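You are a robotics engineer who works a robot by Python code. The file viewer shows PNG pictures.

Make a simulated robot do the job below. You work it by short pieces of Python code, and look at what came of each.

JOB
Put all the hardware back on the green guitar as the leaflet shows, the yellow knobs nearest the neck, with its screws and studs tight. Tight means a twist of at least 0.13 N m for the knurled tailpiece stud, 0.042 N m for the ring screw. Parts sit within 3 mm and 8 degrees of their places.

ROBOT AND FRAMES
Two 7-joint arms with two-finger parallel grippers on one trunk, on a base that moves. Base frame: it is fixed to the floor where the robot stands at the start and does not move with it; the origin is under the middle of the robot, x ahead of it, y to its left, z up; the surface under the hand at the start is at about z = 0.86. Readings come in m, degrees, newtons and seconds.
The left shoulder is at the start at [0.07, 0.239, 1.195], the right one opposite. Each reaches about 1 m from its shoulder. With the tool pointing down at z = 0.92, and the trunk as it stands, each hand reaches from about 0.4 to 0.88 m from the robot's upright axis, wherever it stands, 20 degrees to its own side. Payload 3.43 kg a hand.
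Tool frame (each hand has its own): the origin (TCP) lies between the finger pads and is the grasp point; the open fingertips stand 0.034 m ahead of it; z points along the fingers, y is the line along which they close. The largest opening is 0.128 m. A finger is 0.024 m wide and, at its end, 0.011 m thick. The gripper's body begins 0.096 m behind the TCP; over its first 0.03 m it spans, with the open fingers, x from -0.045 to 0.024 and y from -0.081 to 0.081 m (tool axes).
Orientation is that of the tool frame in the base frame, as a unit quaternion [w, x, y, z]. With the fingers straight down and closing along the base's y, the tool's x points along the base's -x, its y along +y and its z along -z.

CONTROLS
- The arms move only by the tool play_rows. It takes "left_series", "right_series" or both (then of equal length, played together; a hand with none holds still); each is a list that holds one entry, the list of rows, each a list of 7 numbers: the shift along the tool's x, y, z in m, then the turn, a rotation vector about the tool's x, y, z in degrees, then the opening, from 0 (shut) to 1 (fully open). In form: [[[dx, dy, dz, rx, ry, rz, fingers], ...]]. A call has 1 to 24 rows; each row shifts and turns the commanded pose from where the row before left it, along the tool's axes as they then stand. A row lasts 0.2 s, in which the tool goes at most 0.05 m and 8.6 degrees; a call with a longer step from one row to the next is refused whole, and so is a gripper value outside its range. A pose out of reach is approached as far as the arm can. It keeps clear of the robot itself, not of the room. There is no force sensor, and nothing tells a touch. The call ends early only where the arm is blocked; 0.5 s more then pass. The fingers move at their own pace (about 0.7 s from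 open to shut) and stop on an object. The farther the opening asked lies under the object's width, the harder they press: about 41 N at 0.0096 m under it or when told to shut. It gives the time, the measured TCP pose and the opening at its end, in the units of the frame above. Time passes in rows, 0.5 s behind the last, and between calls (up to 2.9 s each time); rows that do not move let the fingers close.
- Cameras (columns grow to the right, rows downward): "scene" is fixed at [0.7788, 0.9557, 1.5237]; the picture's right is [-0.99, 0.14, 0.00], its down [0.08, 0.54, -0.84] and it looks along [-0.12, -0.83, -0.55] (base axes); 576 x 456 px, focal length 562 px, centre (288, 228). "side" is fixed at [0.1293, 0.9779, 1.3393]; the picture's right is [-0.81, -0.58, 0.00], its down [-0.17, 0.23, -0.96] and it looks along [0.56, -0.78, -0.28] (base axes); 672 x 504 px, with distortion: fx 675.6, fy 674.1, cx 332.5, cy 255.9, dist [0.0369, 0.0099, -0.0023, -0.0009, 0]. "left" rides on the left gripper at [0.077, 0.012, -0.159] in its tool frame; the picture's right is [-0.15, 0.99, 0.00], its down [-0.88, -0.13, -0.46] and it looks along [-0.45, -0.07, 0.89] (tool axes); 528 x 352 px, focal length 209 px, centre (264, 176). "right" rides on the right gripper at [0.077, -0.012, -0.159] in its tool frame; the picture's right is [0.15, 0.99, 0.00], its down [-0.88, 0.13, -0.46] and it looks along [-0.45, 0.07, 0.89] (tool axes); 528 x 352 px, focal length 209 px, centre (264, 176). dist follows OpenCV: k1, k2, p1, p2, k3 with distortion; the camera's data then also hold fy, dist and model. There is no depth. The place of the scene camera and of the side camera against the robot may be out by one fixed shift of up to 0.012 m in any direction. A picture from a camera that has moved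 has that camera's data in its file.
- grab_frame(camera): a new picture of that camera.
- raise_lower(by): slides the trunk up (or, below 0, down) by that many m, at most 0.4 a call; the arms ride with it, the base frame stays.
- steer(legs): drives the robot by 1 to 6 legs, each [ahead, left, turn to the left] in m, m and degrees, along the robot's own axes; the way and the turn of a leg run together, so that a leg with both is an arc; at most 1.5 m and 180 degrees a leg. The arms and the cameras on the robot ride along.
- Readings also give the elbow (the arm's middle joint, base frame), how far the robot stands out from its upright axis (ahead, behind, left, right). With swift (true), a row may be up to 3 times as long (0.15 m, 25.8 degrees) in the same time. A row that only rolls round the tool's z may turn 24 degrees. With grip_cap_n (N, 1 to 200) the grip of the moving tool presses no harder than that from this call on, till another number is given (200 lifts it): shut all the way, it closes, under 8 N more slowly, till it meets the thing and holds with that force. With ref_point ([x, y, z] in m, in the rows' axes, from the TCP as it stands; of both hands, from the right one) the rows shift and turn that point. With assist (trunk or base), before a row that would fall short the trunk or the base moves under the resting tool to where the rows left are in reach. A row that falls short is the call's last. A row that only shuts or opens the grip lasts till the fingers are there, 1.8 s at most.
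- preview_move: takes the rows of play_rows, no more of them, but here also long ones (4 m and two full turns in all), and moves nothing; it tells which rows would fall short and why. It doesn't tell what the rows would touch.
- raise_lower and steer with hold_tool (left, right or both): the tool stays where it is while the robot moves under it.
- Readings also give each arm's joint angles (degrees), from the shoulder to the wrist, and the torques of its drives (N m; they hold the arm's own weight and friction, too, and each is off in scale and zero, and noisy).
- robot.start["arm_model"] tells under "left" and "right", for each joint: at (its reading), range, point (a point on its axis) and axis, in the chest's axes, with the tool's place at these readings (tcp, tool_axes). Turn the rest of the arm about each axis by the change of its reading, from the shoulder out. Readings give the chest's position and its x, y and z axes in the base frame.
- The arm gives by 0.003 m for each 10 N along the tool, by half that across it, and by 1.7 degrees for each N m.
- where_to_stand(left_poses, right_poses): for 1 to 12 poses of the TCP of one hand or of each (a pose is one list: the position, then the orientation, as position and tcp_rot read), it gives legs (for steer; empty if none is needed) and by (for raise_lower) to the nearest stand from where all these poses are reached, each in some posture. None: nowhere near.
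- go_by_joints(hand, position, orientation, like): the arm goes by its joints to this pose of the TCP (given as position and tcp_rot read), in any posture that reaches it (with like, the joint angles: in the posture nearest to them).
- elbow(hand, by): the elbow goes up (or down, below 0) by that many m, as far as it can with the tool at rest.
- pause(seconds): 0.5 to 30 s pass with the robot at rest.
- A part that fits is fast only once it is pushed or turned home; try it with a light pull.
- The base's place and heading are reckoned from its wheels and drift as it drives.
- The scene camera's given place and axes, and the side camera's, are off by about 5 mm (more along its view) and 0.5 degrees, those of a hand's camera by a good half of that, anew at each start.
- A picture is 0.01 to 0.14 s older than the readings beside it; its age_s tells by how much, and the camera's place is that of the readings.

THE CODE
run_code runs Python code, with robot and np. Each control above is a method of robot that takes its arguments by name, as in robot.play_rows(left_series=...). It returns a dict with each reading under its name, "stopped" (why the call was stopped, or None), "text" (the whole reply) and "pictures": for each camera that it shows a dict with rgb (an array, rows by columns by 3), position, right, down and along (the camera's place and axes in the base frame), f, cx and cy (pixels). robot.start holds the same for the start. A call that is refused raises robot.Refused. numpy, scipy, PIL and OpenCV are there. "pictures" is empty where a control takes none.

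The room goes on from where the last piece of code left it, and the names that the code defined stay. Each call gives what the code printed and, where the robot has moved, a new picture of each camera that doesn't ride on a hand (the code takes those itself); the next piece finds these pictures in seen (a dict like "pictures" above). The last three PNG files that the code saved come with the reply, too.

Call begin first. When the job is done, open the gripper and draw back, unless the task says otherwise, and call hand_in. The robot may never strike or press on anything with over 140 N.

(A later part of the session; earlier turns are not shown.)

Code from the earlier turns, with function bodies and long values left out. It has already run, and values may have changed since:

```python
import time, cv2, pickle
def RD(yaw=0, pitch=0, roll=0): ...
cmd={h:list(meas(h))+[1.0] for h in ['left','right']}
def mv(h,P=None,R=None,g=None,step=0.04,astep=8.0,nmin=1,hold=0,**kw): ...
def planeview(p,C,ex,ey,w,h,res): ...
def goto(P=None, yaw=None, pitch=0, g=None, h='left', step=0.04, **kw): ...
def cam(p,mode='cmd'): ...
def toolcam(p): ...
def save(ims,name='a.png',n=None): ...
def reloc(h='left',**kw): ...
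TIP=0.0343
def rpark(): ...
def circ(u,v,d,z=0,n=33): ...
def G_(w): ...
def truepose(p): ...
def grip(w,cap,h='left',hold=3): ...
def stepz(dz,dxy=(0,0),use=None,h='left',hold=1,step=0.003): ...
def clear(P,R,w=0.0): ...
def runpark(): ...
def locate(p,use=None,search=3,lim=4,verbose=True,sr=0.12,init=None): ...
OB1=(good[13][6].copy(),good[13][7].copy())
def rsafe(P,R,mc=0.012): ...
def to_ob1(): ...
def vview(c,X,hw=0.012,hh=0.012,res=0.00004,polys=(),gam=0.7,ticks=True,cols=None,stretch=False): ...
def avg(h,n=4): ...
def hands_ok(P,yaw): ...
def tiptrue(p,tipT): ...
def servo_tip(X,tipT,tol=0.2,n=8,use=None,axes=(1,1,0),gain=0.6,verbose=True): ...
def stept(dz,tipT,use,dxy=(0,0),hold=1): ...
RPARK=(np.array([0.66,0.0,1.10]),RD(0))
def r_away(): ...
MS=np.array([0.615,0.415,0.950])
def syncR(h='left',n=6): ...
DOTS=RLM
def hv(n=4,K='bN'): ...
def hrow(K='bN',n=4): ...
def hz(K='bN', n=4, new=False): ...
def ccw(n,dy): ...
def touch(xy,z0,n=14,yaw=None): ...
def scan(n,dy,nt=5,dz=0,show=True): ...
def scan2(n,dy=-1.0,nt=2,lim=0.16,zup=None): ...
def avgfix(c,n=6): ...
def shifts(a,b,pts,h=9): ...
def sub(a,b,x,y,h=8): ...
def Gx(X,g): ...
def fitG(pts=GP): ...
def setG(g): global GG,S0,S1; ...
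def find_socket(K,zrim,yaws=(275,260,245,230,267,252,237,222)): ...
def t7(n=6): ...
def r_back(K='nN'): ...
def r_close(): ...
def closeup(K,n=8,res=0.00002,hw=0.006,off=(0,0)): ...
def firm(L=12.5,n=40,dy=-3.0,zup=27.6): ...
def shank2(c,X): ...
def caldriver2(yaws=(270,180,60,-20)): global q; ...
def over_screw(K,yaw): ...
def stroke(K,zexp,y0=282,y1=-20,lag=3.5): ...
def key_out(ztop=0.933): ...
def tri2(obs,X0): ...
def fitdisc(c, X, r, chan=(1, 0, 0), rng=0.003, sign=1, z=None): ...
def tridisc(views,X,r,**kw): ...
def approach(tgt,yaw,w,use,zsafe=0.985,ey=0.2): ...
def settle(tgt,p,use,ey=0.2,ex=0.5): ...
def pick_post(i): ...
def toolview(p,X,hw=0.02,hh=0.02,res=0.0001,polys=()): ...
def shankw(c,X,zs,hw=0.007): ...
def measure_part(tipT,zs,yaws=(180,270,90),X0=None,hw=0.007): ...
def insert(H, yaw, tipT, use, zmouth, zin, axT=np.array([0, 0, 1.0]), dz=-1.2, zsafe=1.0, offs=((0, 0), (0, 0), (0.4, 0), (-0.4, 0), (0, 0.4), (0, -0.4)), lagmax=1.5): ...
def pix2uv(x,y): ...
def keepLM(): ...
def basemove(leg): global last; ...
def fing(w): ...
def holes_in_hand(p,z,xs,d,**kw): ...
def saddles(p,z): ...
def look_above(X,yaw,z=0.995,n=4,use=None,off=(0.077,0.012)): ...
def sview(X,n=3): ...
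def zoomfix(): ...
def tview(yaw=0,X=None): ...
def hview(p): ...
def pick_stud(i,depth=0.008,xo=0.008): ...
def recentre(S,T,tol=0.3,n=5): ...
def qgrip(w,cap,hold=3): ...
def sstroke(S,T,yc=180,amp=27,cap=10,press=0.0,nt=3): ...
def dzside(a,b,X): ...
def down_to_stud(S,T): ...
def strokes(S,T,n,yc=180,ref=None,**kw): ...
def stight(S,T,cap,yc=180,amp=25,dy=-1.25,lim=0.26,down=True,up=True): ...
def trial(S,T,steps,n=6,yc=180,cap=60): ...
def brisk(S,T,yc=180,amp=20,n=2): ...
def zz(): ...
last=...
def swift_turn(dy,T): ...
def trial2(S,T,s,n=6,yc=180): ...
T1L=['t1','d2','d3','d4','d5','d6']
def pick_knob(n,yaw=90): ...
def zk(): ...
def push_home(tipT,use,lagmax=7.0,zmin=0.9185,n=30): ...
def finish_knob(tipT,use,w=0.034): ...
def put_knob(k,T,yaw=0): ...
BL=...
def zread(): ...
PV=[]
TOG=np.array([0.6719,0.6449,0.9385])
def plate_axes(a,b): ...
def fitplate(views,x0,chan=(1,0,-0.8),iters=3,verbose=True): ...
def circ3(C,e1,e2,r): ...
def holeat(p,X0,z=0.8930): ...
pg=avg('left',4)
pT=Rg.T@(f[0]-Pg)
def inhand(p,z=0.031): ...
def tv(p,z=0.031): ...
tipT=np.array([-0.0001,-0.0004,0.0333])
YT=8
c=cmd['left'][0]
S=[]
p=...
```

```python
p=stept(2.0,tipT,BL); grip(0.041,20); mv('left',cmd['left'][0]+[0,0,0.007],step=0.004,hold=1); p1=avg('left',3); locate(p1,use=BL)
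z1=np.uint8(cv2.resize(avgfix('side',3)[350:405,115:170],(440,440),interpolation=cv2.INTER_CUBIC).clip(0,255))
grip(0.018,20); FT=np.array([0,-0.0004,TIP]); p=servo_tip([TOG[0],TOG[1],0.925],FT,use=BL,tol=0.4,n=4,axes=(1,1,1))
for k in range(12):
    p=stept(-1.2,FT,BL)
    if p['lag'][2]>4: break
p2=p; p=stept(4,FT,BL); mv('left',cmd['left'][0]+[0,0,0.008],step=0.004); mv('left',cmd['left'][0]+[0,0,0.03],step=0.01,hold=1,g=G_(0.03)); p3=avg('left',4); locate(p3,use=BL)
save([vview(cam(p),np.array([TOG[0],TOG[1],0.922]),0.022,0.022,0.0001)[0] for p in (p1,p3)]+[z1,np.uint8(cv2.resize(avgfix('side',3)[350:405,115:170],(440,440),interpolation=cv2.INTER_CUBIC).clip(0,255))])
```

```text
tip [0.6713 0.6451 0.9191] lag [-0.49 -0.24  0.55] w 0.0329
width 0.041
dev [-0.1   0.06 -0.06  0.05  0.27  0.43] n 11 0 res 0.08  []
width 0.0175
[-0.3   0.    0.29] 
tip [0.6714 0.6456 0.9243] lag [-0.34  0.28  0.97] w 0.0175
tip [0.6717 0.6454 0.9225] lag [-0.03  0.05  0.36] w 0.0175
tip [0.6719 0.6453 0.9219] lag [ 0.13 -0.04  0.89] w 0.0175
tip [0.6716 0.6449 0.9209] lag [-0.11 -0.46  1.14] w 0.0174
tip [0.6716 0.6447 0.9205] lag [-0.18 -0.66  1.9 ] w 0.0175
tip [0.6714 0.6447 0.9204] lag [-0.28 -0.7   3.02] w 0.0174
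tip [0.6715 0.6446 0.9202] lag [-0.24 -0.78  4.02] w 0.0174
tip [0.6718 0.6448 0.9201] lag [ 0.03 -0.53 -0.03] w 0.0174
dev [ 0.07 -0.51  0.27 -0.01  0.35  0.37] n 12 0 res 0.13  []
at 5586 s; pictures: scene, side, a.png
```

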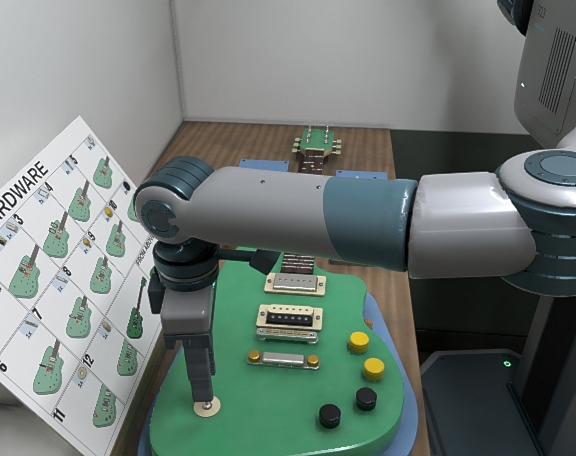

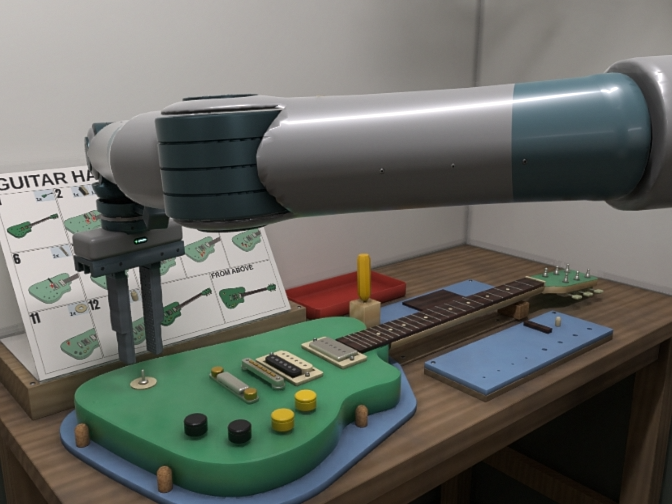

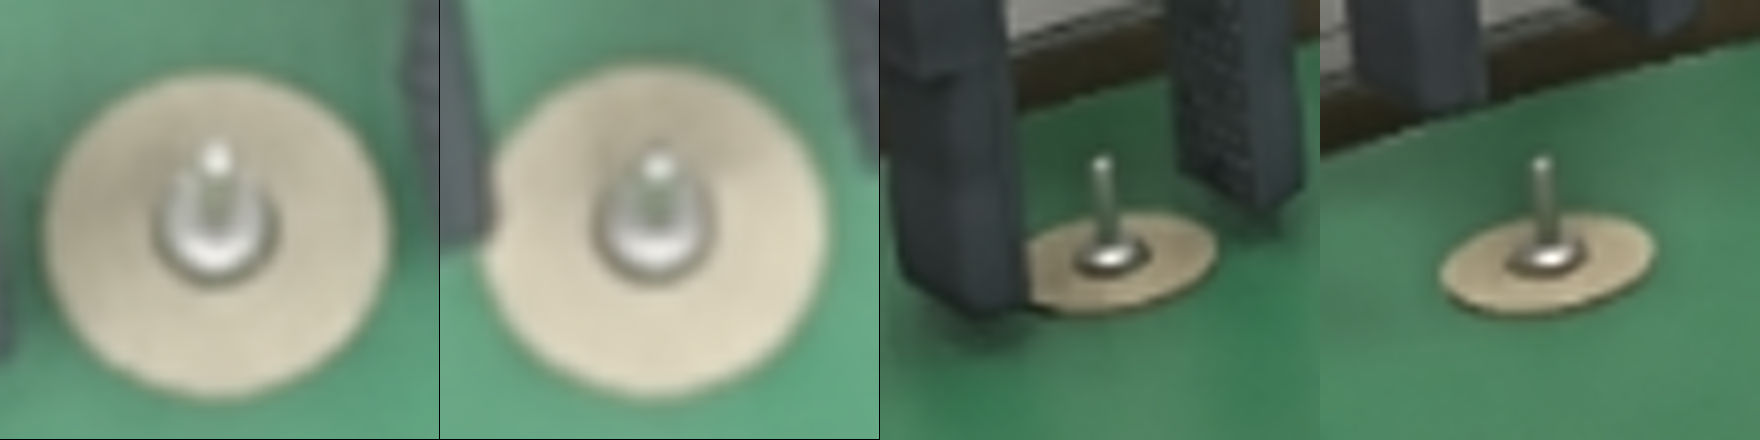

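```python
LV=[p1,p3]
c=cmd['left'][0]; goto([c[0],c[1],1.01]); goto([0.50,0.40,1.01],0); goto([0.48,0.05,1.0],0)
TP=np.array([0.4767,-0.0362,0.9005]); TV2=[]
for yaw,off,z in ((0,(0.0,0.0),0.965),(0,(0.0,-0.06),0.965),(0,(0.02,-0.12),0.965),(90,(0.075,0.012),0.965),(90,(0.04,-0.07),0.965)):
    P=np.array([TP[0],TP[1],z])-RD(yaw)@np.array([off[0],off[1],0]); cl=clear(P,RD(yaw),0.03); print(cl)
    if cl<0.005: continue
    try: p=look_above(TP,yaw,z=z,n=6,off=off,use=T1L); TV2.append(p)
    except RuntimeError as e: print(e)
ims=[];VT=[]
for p in TV2+[PV[2],PV[6]]:
    im,v=vview(cam(p),TP-[0,0,0.009],0.009,0.016,0.00007,polys=[[TP,TP-[0,0,0.018]],circ(TP[0],TP[1],0.0066,TP[2])]); ims.append(im); VT.append(v)
save(ims)
```

```text
0.030999999999999917
dev [-0.93  0.24  1.54  0.16  0.22  0.23] n 0 67 res  0.08 []
0.030999999999999917
dev [1.56 0.97 1.01 0.11 0.28 0.24] n 0 77 res  0.07 []
0.030999999999999917
dev [-0.61  0.47 -0.54  0.02  0.34  0.22] n 3 78 res 0.34 0.08 []
0.030999999999999917
dev [-0.72 -0.76  0.06  0.14  0.01 -0.01] n 1 32 res 0.1 0.07 []
0.030999999999999917
dev [-0.56 -0.68 -1.2   0.08  0.02  0.09] n 0 48 res  0.07 []
at 5603 s; pictures: scene, side, a.png
```

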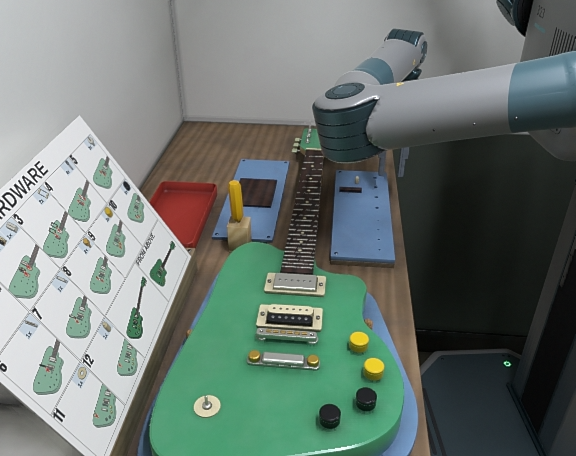

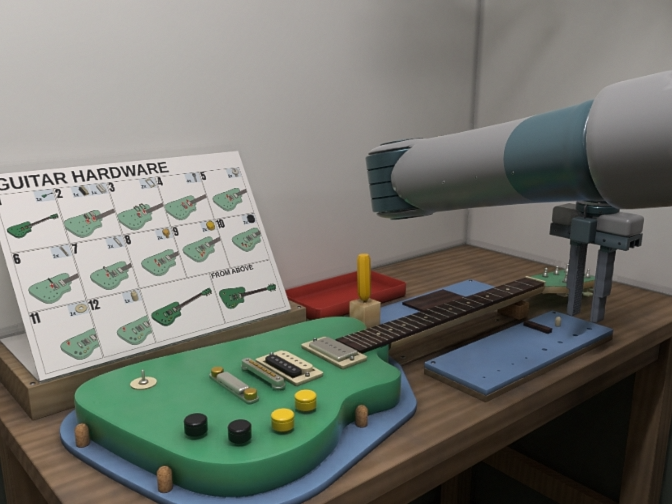

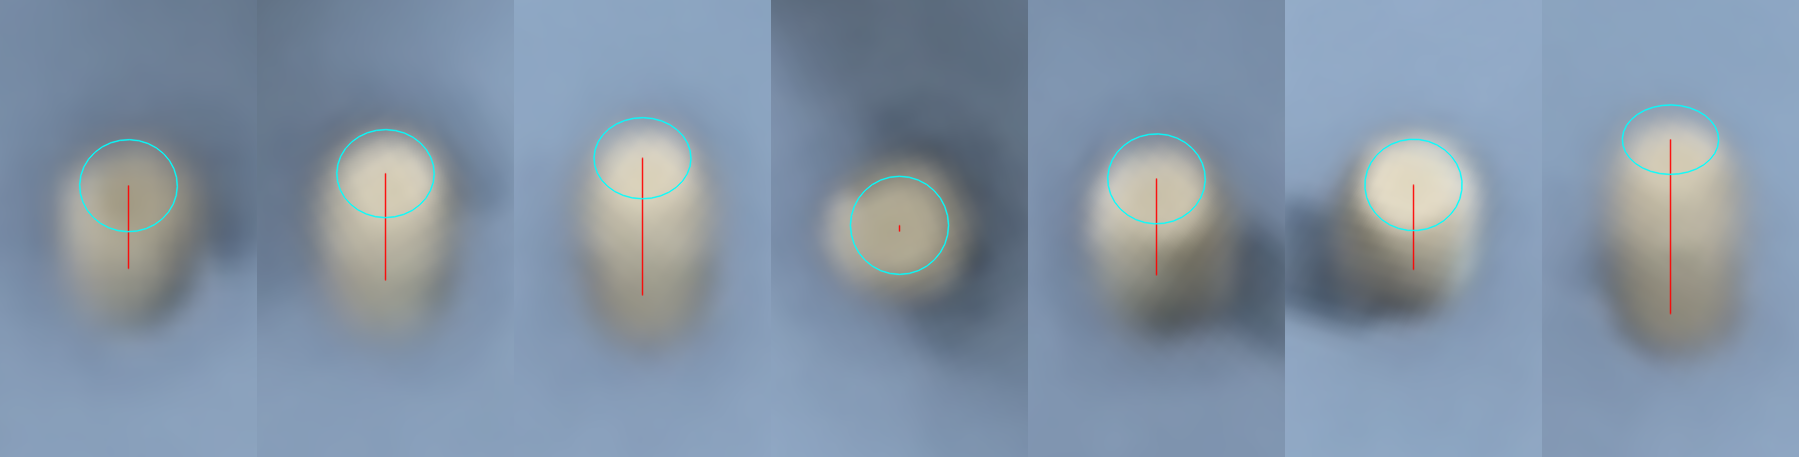

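```python
TP=np.array([0.4766,-0.0364,0.8992]); c=cmd['left'][0]
tgt=np.array([TP[0],TP[1],0.8826+0.005+TIP])-RD(0)@np.array([0,-0.0004,0])
p=approach(tgt,0,0.018,T1L,zsafe=0.97); p0=settle(tgt,p,T1L,ey=0.2,ex=0.5); p0=avg('left',4); locate(p0,use=T1L); Pg,Rg=truepose(p0); T0=Rg.T@(TP-Pg); print(T0*1000)
def tv2(p,T):
    im=np.ascontiguousarray(planeview(toolcam(p),np.array([0,0,T[2]]),np.array([1.,0,0]),np.array([0,1.,0]),0.03,0.026,0.00007)); 
    c=toolcam(p)['position']
    for dz,r in ((0,3.3),(0.0166,4.0)):
        X=T+[0,0,dz]; k=(T[2]-c[2])/(X[2]-c[2]); Y=c+(X-c)*k
        cv2.circle(im,(int(im.shape[1]/2+Y[0]/0.00007),int(im.shape[0]/2+Y[1]/0.00007)),int(r*k/0.07),(255,0,0),1)
    return im
save([tv2(p0,T0)])
```

```text
dev [0.13 0.12 0.51 0.15 0.22 0.09] n 0 59 res  0.05 []
e [-0.08 -0.08 -0.02] 10
dev [ 0.7  -0.35  0.46  0.16  0.24  0.11] n 0 54 res  0.04 []
[-0.026  -0.5144 22.6584]
at 5614 s; pictures: scene, side, a.png
```

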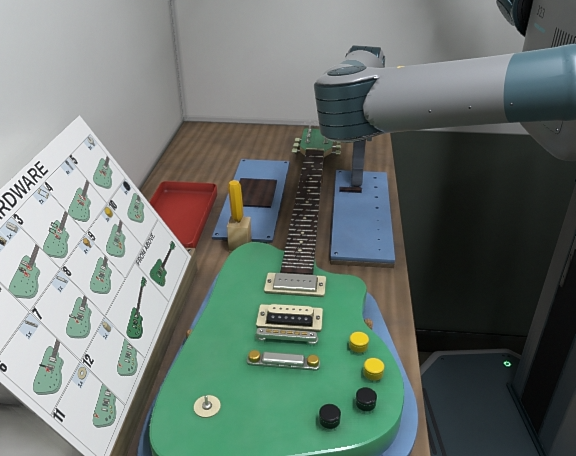

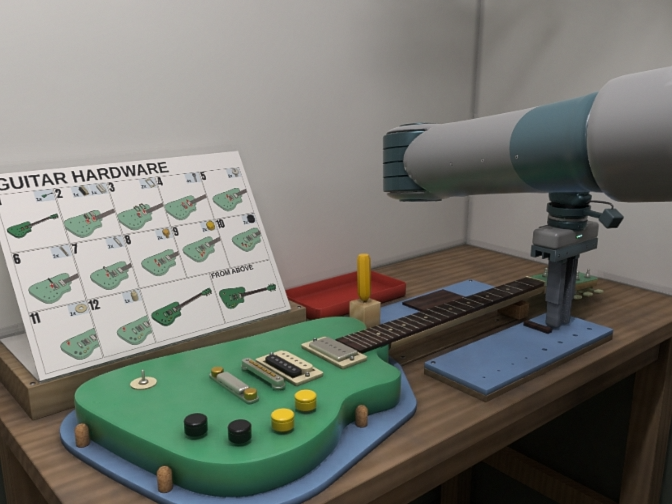

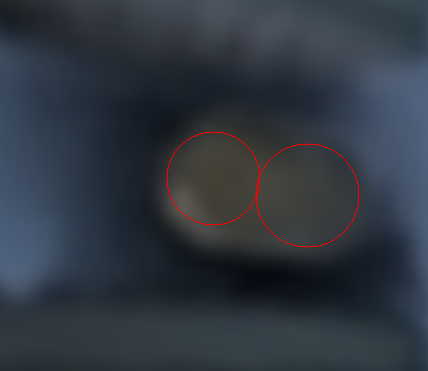

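```python
grip(0.0,30); pg=avg('left',4); locate(pg,use=T1L); Pg,Rg=truepose(pg); T1_=Rg.T@(TP-Pg); print(T1_*1000)
for dz in (2,4): stepz(dz,use=T1L)
mv('left',cmd['left'][0]+[0,0,0.02],step=0.005); mv('left',cmd['left'][0]+[0,0,0.05],step=0.02,hold=1); p1=avg('left',6); locate(p1,use=T1L); print(last['left_gripper_width'])
sT=np.array([(T0[0]+T1_[0])/2,-0.0004,T0[2]])
save([(np.clip(tv2(p,sT)/140.,0,1)**0.8*255).astype(np.uint8) for p in (p0,pg,p1)])
print(OB1,MS,RPARK)
```

```text
width 0.0087
dev [0.39 0.07 0.41 0.02 0.02 0.11] n 0 56 res  0.05 []
[-0.2498 -0.8789 22.6077]
cmd [ 0.476  -0.0356  0.9234] true [ 0.4764 -0.0365  0.924 ] dev [ 0.41 -0.91  0.6   0.02  0.03  0.12] w 0.0087
cmd [ 0.476  -0.0356  0.9274] true [ 0.4765 -0.0363  0.9276] dev [ 0.52 -0.69  0.22  0.03  0.02  0.11] w 0.0087
dev [ 1.47  0.52  0.37 -0.02  0.19  0.13] n 4 78 res 0.2 0.07 []
0.0087
(array([0.6087, 0.233 , 0.992 ]), array([[-0.6792, -0.1399,  0.7205],
       [ 0.0398,  0.9732,  0.2264],
       [-0.7329,  0.1825, -0.6555]])) [0.615 0.415 0.95 ] (array([0.66, 0.  , 1.1 ]), array([[-1.,  0.,  0.],
       [ 0.,  1.,  0.],
       [ 0.,  0., -1.]]))
at 5620 s; pictures: scene, side, a.png
```

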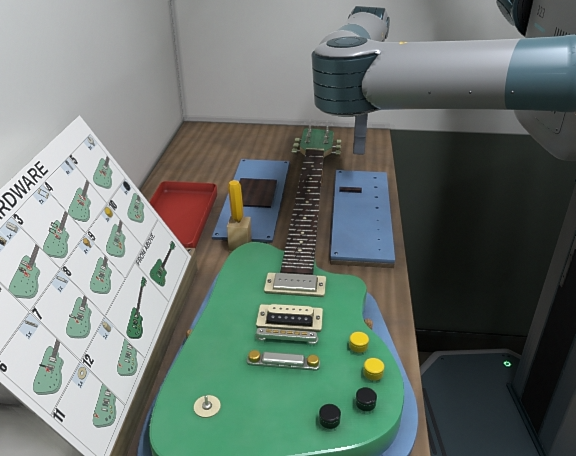

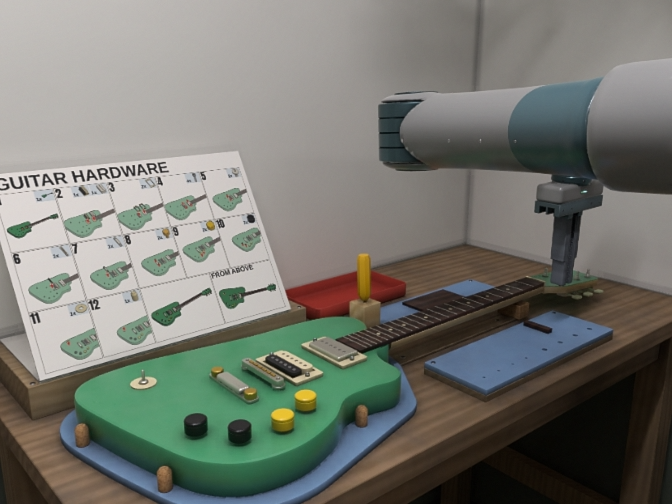

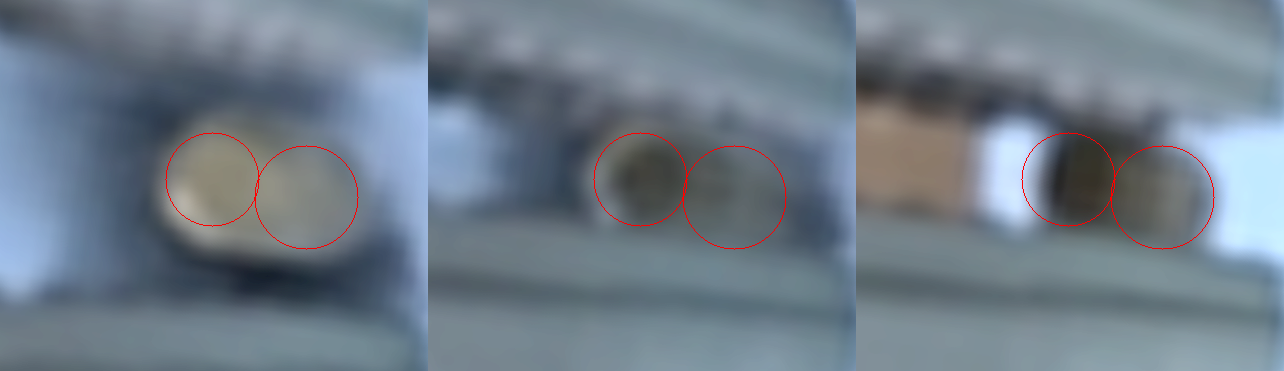

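```python
c=cmd['left'][0]; goto([c[0],c[1],1.01],step=0.02); goto([0.50,0.30,1.02],0); goto([0.54,0.50,1.02],0)
runpark(); rsafe(*RPARK); to_ob1(); mv('right',hold=2); q=avg('right',5); locate(q,use=DOTS,search=6,lim=8,sr=0.2)
tipT=sT+[0,0,0.0166]; print(tipT)
ims=[];MV=[]
for yaw in (0,90,180):
    P=MS-RD(yaw)@tipT; d=hands_ok(P,yaw); print(yaw,d)
    if d<0.012: continue
    if yaw==0: goto(P+[0,0,0.02],yaw)
    goto(P,yaw); mv('left',hold=2); pl=avg('left',4); locate(pl,use=BL); q2=avg('right',5); q2['dev']=q['dev']; Pl,Rl=truepose(pl); X=Pl+Rl@tipT; MV.append((pl,q2))
    ims.append(vview(cam(q2),X+[0,0,0.006],0.012,0.014,0.00006,polys=[[X+[0,0,0.0166],X]])[0])
ims.append(tv2(MV[0][0],sT))
save(ims)
```

```text
dev [-0.2  -1.59 -2.88  0.34 -0.04  0.26] n 9 0 res 0.23  ['ck0']
[-0.0001 -0.0004  0.0393]
0 0.05618167412226925
dev [ 2.58  0.31 -1.77 -0.07  0.11  0.17] n 21 0 res 0.07  []
90 0.04383161330000482
dev [ 1.81  1.17 -2.55  0.07  0.19 -0.08] n 9 0 res 0.1  ['ck2']
180 0.043831613300004436
dev [ 2.01  0.35 -1.96  0.09  0.01  0.03] n 6 0 res 0.09  []
at 5646 s; pictures: scene, side, a.png
```

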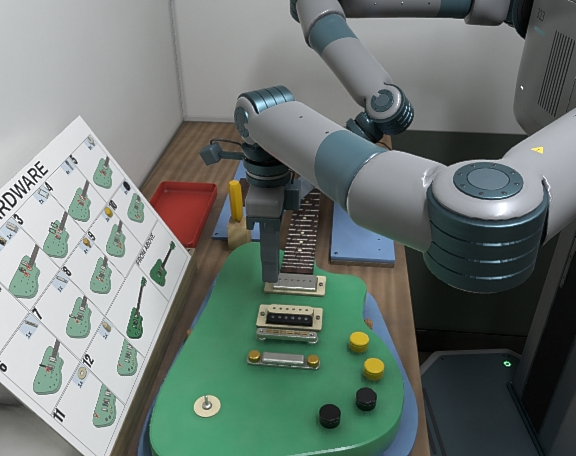

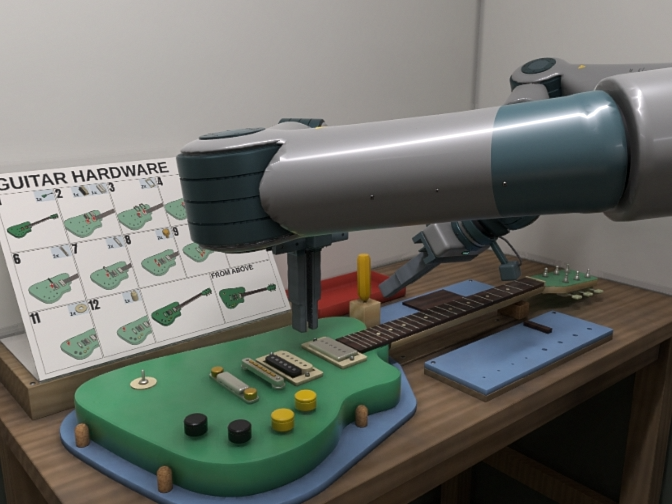

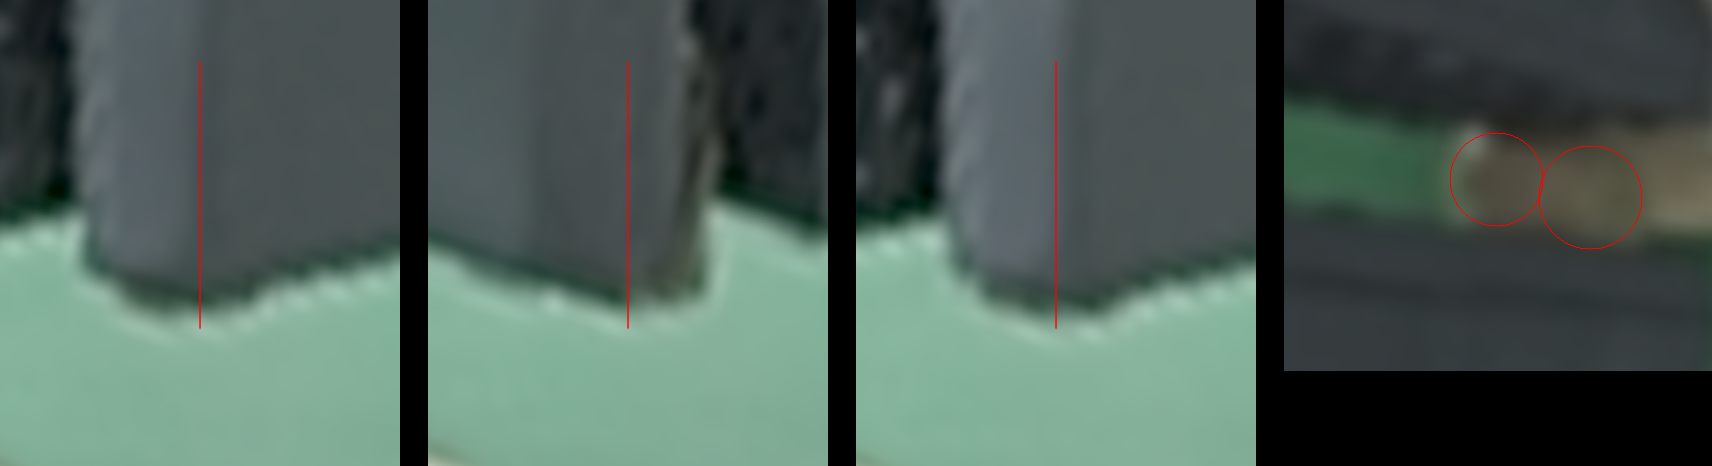

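```python
c=cmd['left'][0]; goto([c[0],c[1]+0.03,1.02],step=0.02); goto([0.64,0.55,1.02],YT)
r_away(); rpark()
TOG=np.array([0.6718,0.6450,0.9385])
goto(np.array([TOG[0],TOG[1],0.975])-RD(YT)@tipT,YT,step=0.02); mv('left',hold=1); p=reloc(use=BL)
mv('left',np.array([TOG[0],TOG[1],0.960])-RD(YT)@tipT,step=0.008,hold=1); p=reloc(use=BL)
S=[]
for z in (0.960,0.950):
    p=servo_tip([TOG[0],TOG[1],z],tipT,use=BL,axes=(1,1,1),tol=0.4,n=5,gain=0.8); p=avg('left',6); locate(p,use=BL); S.append(p); print(tiptrue(p,tipT))
save([vview(cam(p),TOG,0.014,0.02,0.00008,polys=[[TOG,TOG-[0,0,0.017]],circ(TOG[0],TOG[1],0.0102,0.9213),circ(*tiptrue(p,tipT)[:2],0.008,tiptrue(p,tipT)[2])])[0] for p in S]+[np.uint8(cv2.resize(avgfix('side',5)[345:400,115:170],(500,500),interpolation=cv2.INTER_CUBIC).clip(0,255)),np.uint8(cv2.resize(avgfix('scene',5)[370:425,180:235],(500,500),interpolation=cv2.INTER_CUBIC).clip(0,255))])
```

```text
dev [ 1.88 -0.38 -2.97  0.17  0.16  0.33] n 14 0 res 0.15  ['zk5']
dev [-0.29 -0.23  0.01  0.14  0.15  0.39] n 12 0 res 0.17  []
[ 0.39  0.14 -0.02] 
dev [-0.01  0.02  0.05  0.14  0.15  0.4 ] n 12 0 res 0.17  []
[0.6714 0.6449 0.9601]
[  0.39   0.09 -10.09] [ 0.15  0.42 -2.62] [-0.18 -0.6  -0.36] [-0.44  0.48  0.08] [ 0.38  0.02 -0.1 ] 
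dev [ 0.07 -0.19  0.47  0.12  0.14  0.43] n 12 0 res 0.17  ['zk5']
[0.6714 0.645  0.9501]
at 5668 s; pictures: scene, side, a.png
```

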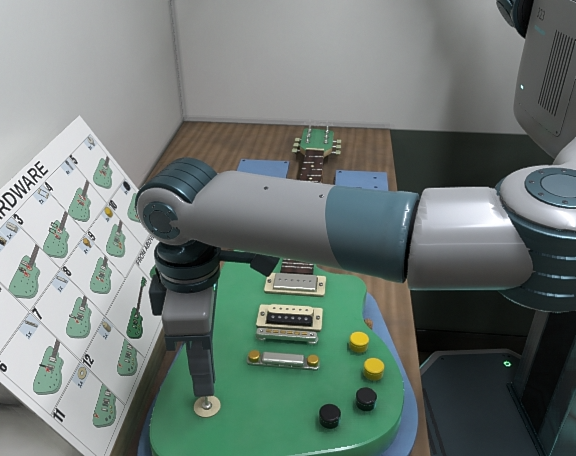

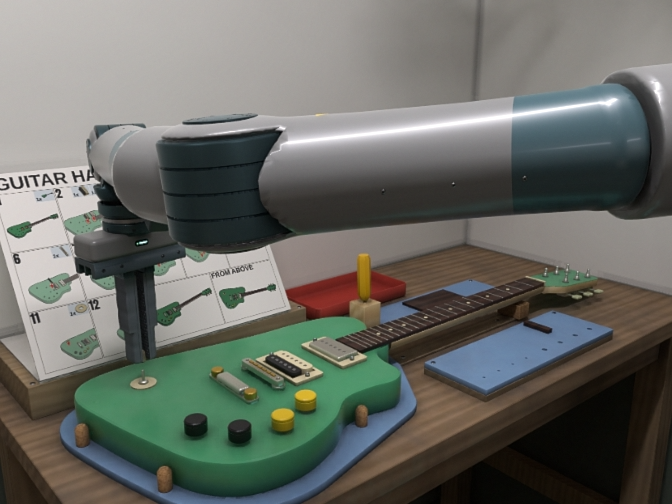

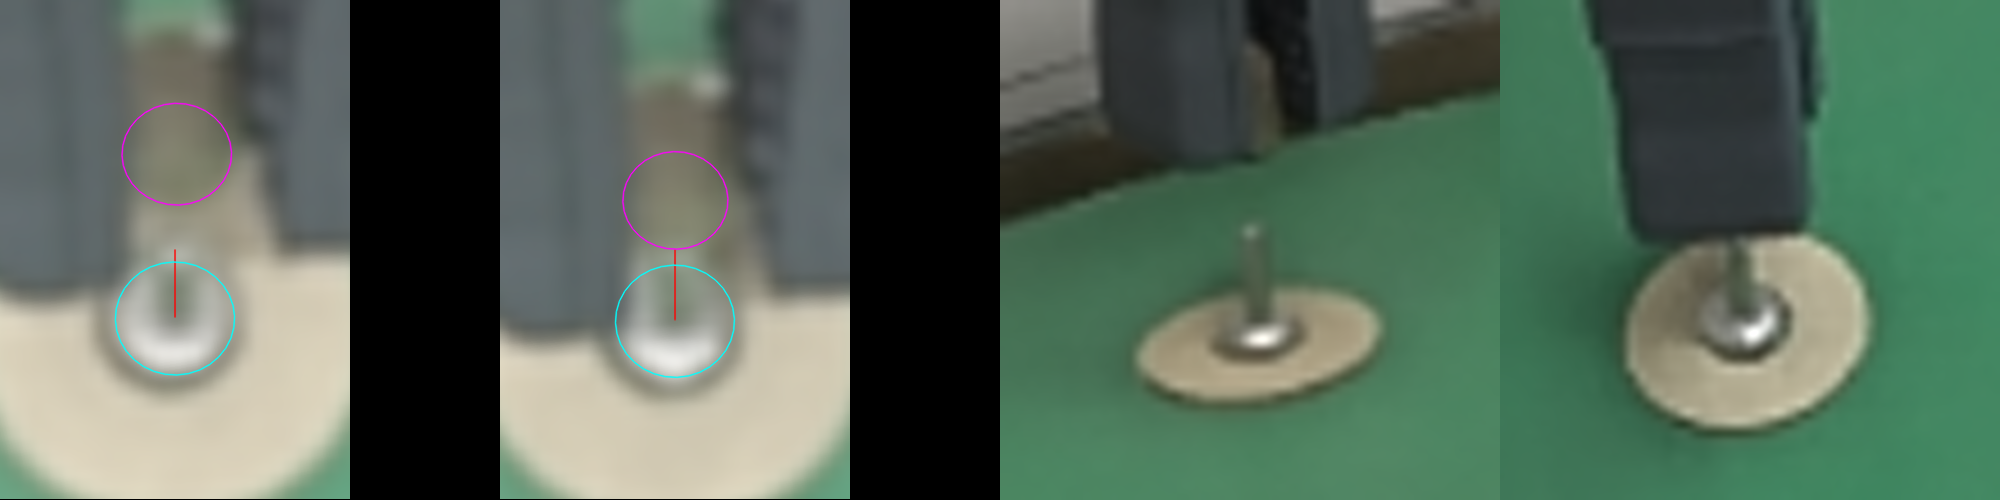

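```python
TOG=np.array([0.6717,0.6452,0.9385]); syncR('left') if False else None
mv('left',cmd['left'][0]-[0,0,0.007],step=0.003,hold=1); p=servo_tip([TOG[0],TOG[1],0.942],tipT,use=BL,axes=(1,1,1),tol=0.25,n=10); S=[p]
for k in range(14):
    p=stept(-1.0,tipT,BL); S.append(p)
    if p['lag'][2]>1.8 or p['tip'][2]<0.931: break
save([vview(cam(p),TOG,0.014,0.02,0.00008,polys=[[TOG,TOG-[0,0,0.017]],circ(TOG[0],TOG[1],0.0102,0.9213),circ(*tiptrue(p,tipT)[:2],0.008,tiptrue(p,tipT)[2])])[0] for p in (S[0],S[-1])]+[np.uint8(cv2.resize(avgfix('side',5)[345:400,115:170],(500,500),interpolation=cv2.INTER_CUBIC).clip(0,255))])
```

```text
[ 0.07  0.26 -1.28] [-1.04 -0.8  -0.86] [-0.49 -0.49 -0.14] [0.25 0.89 0.31] [0.62 0.1  0.13] [ 0.46 -0.15 -0.3 ] [ 0.52 -0.17 -0.4 ] [ 0.46 -0.14 -0.27] [-0.62 -0.07  0.25] [-0.65  0.1   0.38] 
tip [0.6717 0.645  0.9415] lag [0.09 0.27 1.4 ] w 0.0087
tip [0.6717 0.6449 0.9395] lag [0.15 0.17 0.42] w 0.0087
tip [0.6721 0.6447 0.9389] lag [ 0.48 -0.01  0.86] w 0.0087
tip [0.6723 0.6446 0.9375] lag [ 0.76 -0.14  0.44] w 0.0087
tip [0.6723 0.6454 0.9367] lag [0.74 0.68 0.57] w 0.0087
tip [0.6724 0.6453 0.9353] lag [0.84 0.55 0.23] w 0.0087
tip [0.6725 0.6451 0.9348] lag [0.91 0.34 0.73] w 0.0087
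tip [0.6726 0.645  0.9335] lag [1.02 0.25 0.4 ] w 0.0087
tip [0.6719 0.6448 0.9328] lag [0.29 0.02 0.76] w 0.0087
tip [0.6722 0.6454 0.9313] lag [0.65 0.62 0.22] w 0.0087
tip [0.6724 0.6454 0.931 ] lag [0.83 0.67 0.95] w 0.0087
tip [0.6726 0.6453 0.9299] lag [1.06 0.53 0.81] w 0.0087
at 5680 s; pictures: scene, side, a.png
```

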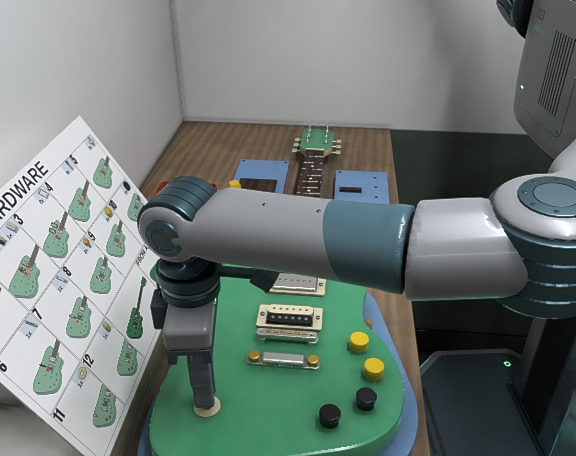

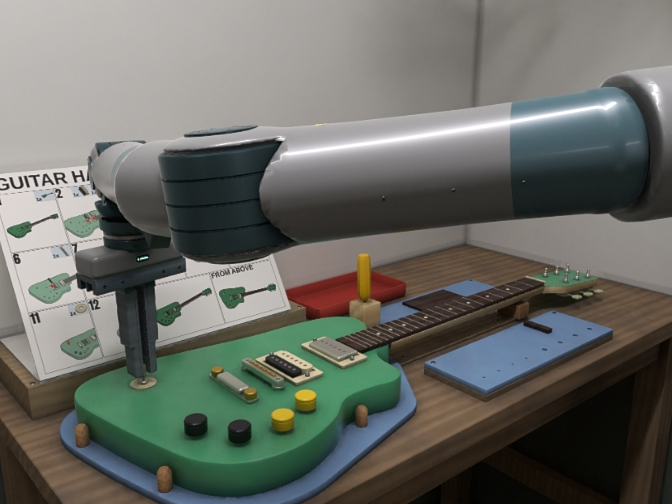

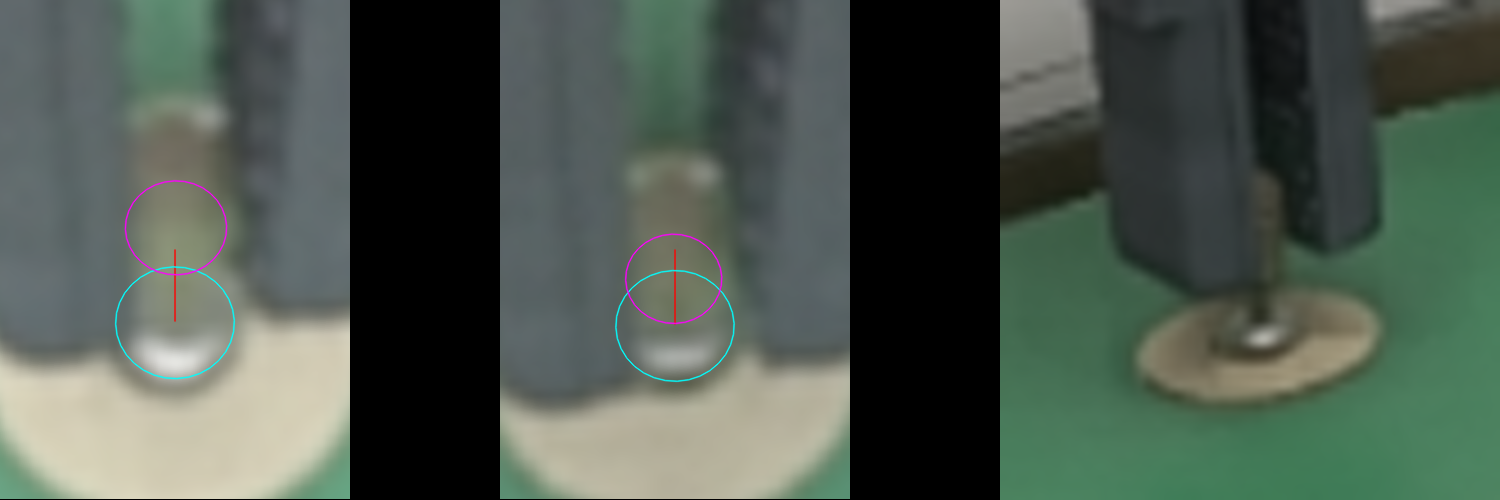

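```python
p=stept(-0.5,tipT,BL,dxy=(-0.4,0)); S=[p]
for k in range(16):
    p=stept(-1.0,tipT,BL); S.append(p)
    if p['lag'][2]>5.5 or p['tip'][2]<0.9205: break
save([(np.clip(tv2(p,sT)/180.,0,1)**0.8*255).astype(np.uint8) for p in (S[0],S[-1])]+[np.uint8(cv2.resize(avgfix('side',5)[345:400,115:170],(500,500),interpolation=cv2.INTER_CUBIC).clip(0,255))])
```

```text
tip [0.6719 0.6452 0.9299] lag [0.69 0.46 1.27] w 0.0087
tip [0.6719 0.645  0.9281] lag [0.71 0.26 0.51] w 0.0087
tip [0.6719 0.645  0.9277] lag [0.69 0.24 1.09] w 0.0087
tip [0.672  0.6448 0.9269] lag [0.82 0.11 1.29] w 0.0087
tip [0.6723 0.6452 0.9269] lag [1.1  0.48 2.27] w 0.0087
tip [0.6722 0.6453 0.9265] lag [0.98 0.57 2.9 ] w 0.0087
tip [0.6724 0.6452 0.9264] lag [1.22 0.5  3.85] w 0.0087
tip [0.6723 0.6449 0.9262] lag [1.17 0.16 4.57] w 0.0087
tip [0.6723 0.6448 0.9264] lag [1.09 0.08 5.84] w 0.0087
at 5684 s; pictures: scene, side, a.png
```

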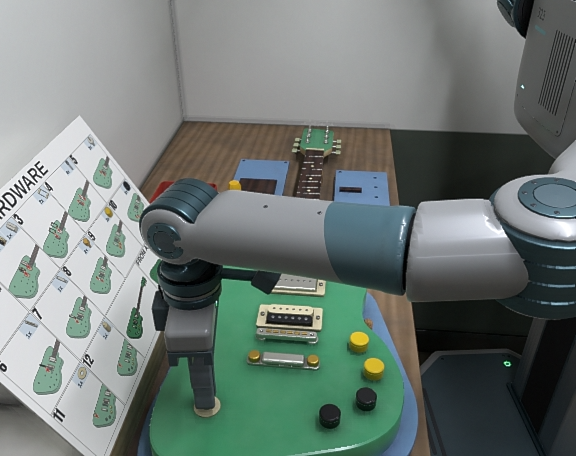

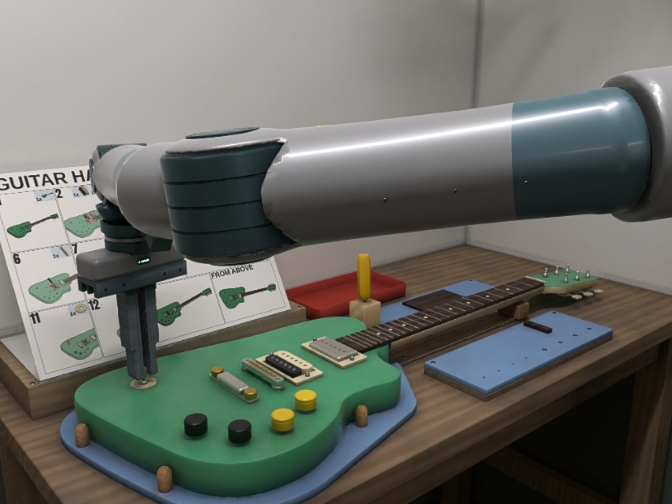

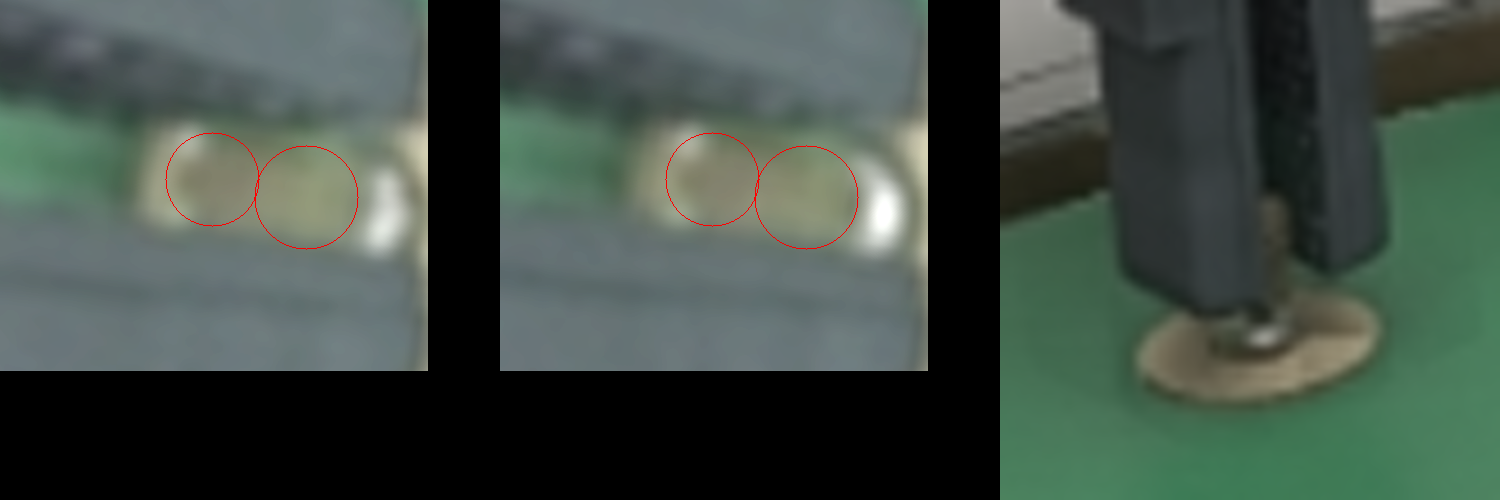

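```python
p=stept(5.0,tipT,BL); z0=p['tip'][2]
for k in range(3): p=stept(1.0,tipT,BL)
print('moved',(p['tip'][2]-z0)*1000)
save([(np.clip(tv2(p,sT)/180.,0,1)**0.8*255).astype(np.uint8)]+[np.uint8(cv2.resize(avgfix('side',5)[345:400,115:170],(500,500),interpolation=cv2.INTER_CUBIC).clip(0,255))])
```

```text
tip [0.6724 0.6449 0.9272] lag [1.26 0.12 1.65] w 0.0087
tip [0.6723 0.6449 0.9277] lag [1.13 0.19 1.16] w 0.0087
tip [0.6722 0.6448 0.9275] lag [ 0.98  0.02 -0.04] w 0.0087
tip [0.6723 0.6449 0.9281] lag [ 1.12  0.15 -0.46] w 0.0087
moved 0.885386189175219
at 5686 s; pictures: scene, side, a.png
```

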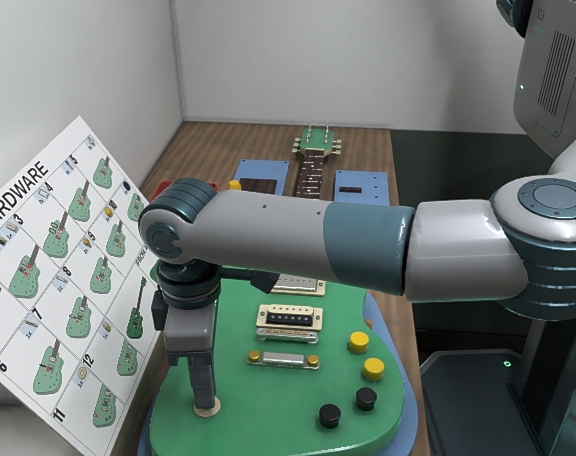

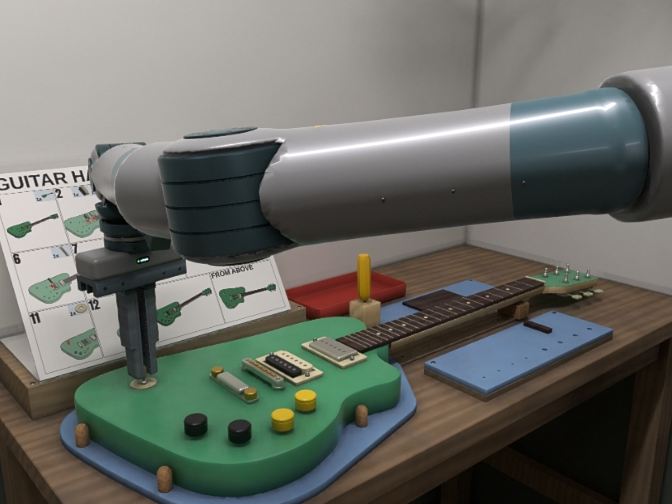

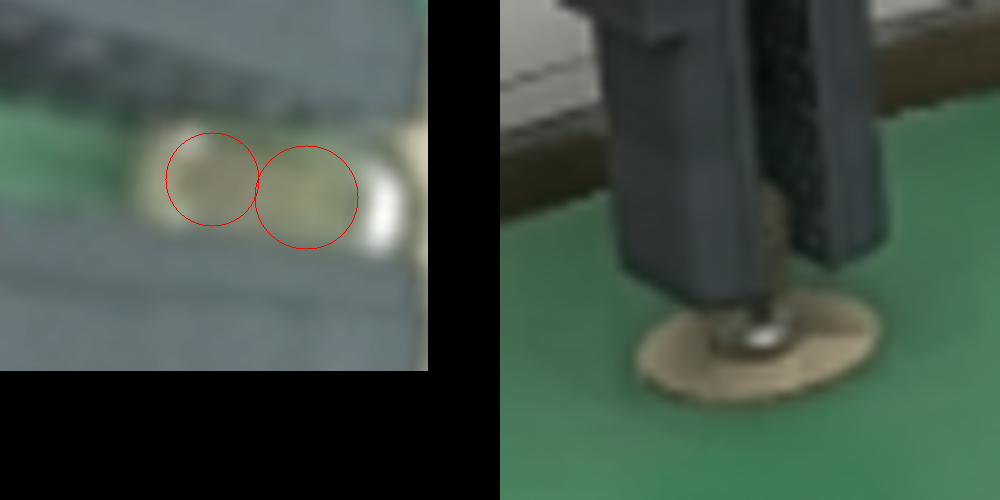

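```python
print(zread())
for k in range(2): p=stept(0.9,tipT,BL); print(zread())
p=avg('left',5); locate(p,use=BL); print(tiptrue(p,tipT))
save([(np.clip(tv2(p,sT)/180.,0,1)**0.8*255).astype(np.uint8)]+[np.uint8(cv2.resize(avgfix('side',5)[345:400,115:170],(500,500),interpolation=cv2.INTER_CUBIC).clip(0,255))])
```

```text
(0.9272, -1.4)
tip [0.6722 0.6448 0.9278] lag [ 1.07  0.06 -1.65] w 0.0087
(0.9272, -2.3)
tip [0.6717 0.6452 0.9308] lag [0.5  0.49 0.42] w 0.0087
(0.9319, 1.5)
dev [0.62 0.47 0.42 0.04 0.17 0.4 ] n 12 0 res 0.1  []
[0.6717 0.6452 0.9308]
at 5688 s; pictures: scene, side, a.png
```

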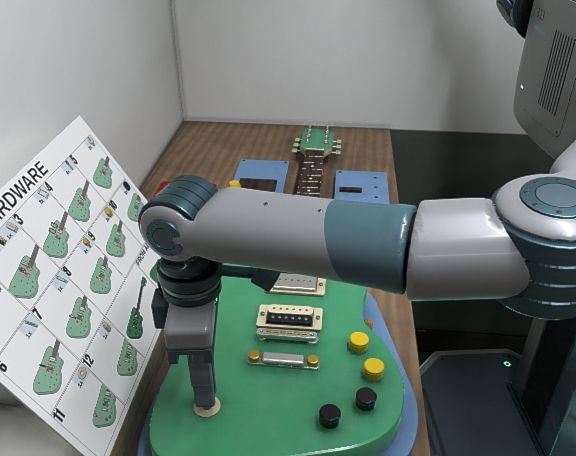

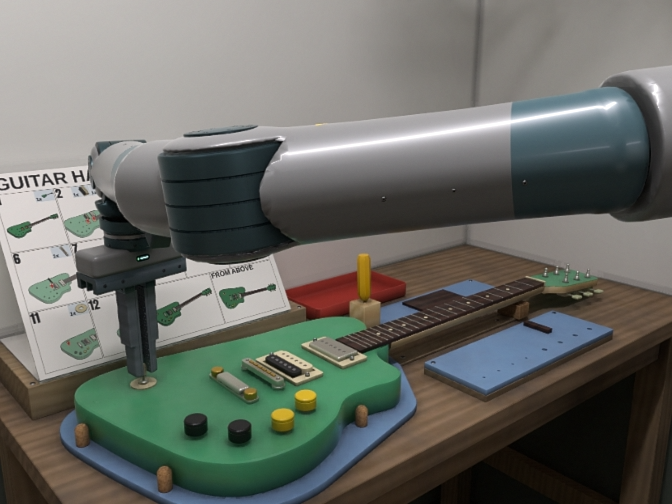

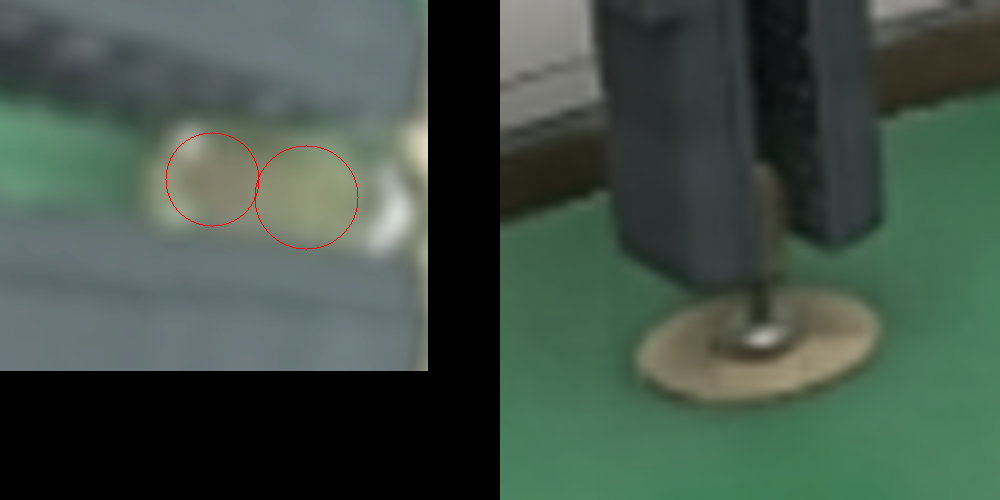

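```python
for k in range(16):
    p=stept(-1.0,tipT,BL); print('   ',zread())
    if p['lag'][2]>6.5 or p['tip'][2]<0.9205: break
p=stept(4.0,tipT,BL); print('   ',zread()); p=stept(2.0,tipT,BL); print('   ',zread())
while zread()[1]>-0.6:
    p=stept(0.6,tipT,BL); print('   ',zread())
    if zread()[0]>0.9285: break
```

```text
tip [0.6721 0.6454 0.9296] lag [0.97 0.63 0.24] w 0.0087
    (0.9288, -0.6)
tip [0.6722 0.6453 0.9293] lag [0.98 0.51 0.91] w 0.0087
    (0.9287, 0.3)
tip [0.6717 0.645  0.9281] lag [0.48 0.25 0.75] w 0.0087
    (0.9276, 0.2)
tip [0.6716 0.6454 0.927 ] lag [0.41 0.69 0.66] w 0.0087
    (0.9265, 0.1)
tip [0.6719 0.6453 0.9267] lag [0.7  0.59 1.33] w 0.0087
    (0.9262, 0.8)
tip [0.6719 0.6451 0.9265] lag [0.73 0.37 2.12] w 0.0087
    (0.9262, 1.8)
tip [0.6719 0.6451 0.9266] lag [0.77 0.33 3.17] w 0.0087
    (0.9261, 2.7)
tip [0.672  0.6449 0.9262] lag [0.82 0.19 3.81] w 0.0087
    (0.926, 3.6)
tip [0.6722 0.6449 0.9263] lag [0.98 0.14 4.87] w 0.0087
    (0.9256, 4.2)
tip [0.6723 0.6448 0.9263] lag [1.14 0.01 5.87] w 0.0087
    (0.9256, 5.2)
tip [0.6721 0.6446 0.9256] lag [ 0.92 -0.19  6.25] w 0.0087
    (0.9255, 6.1)
TROUBLE None (array([ 0.0304, -1.0573,  7.0856]), array([-0.0902, -0.1345,  0.2263]))
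['t: 5693.9', "left joints allow a turn about the tool's z of: [10.0, -330.0]"]
Traceback (most recent call last):
  File "code262", line 2, in <module>
    p=stept(-1.0,tipT,BL); print('   ',zread())
  File "code69", line 3, in stept
    mv('left',cmd['left'][0]+np.array([dxy[0],dxy[1],dz])*1e-3,hold=hold,step=0.003); p=snap('left'); locate(p,use=use,verbose=False)
    ~~^^^^^^^^^^^^^^^^^^^^^^^^^^^^^^^^^^^^^^^^^^^^^^^^^^^^^^^^^^^^^^^^^^^^^^^^^^^^^^
  File "code6", line 54, in mv
    return play(h,rows,**kw)
  File "code14", line 14, in play
    raise RuntimeError('stopped or short')
RuntimeError: stopped or short
at 5694 s; pictures: scene, side
```

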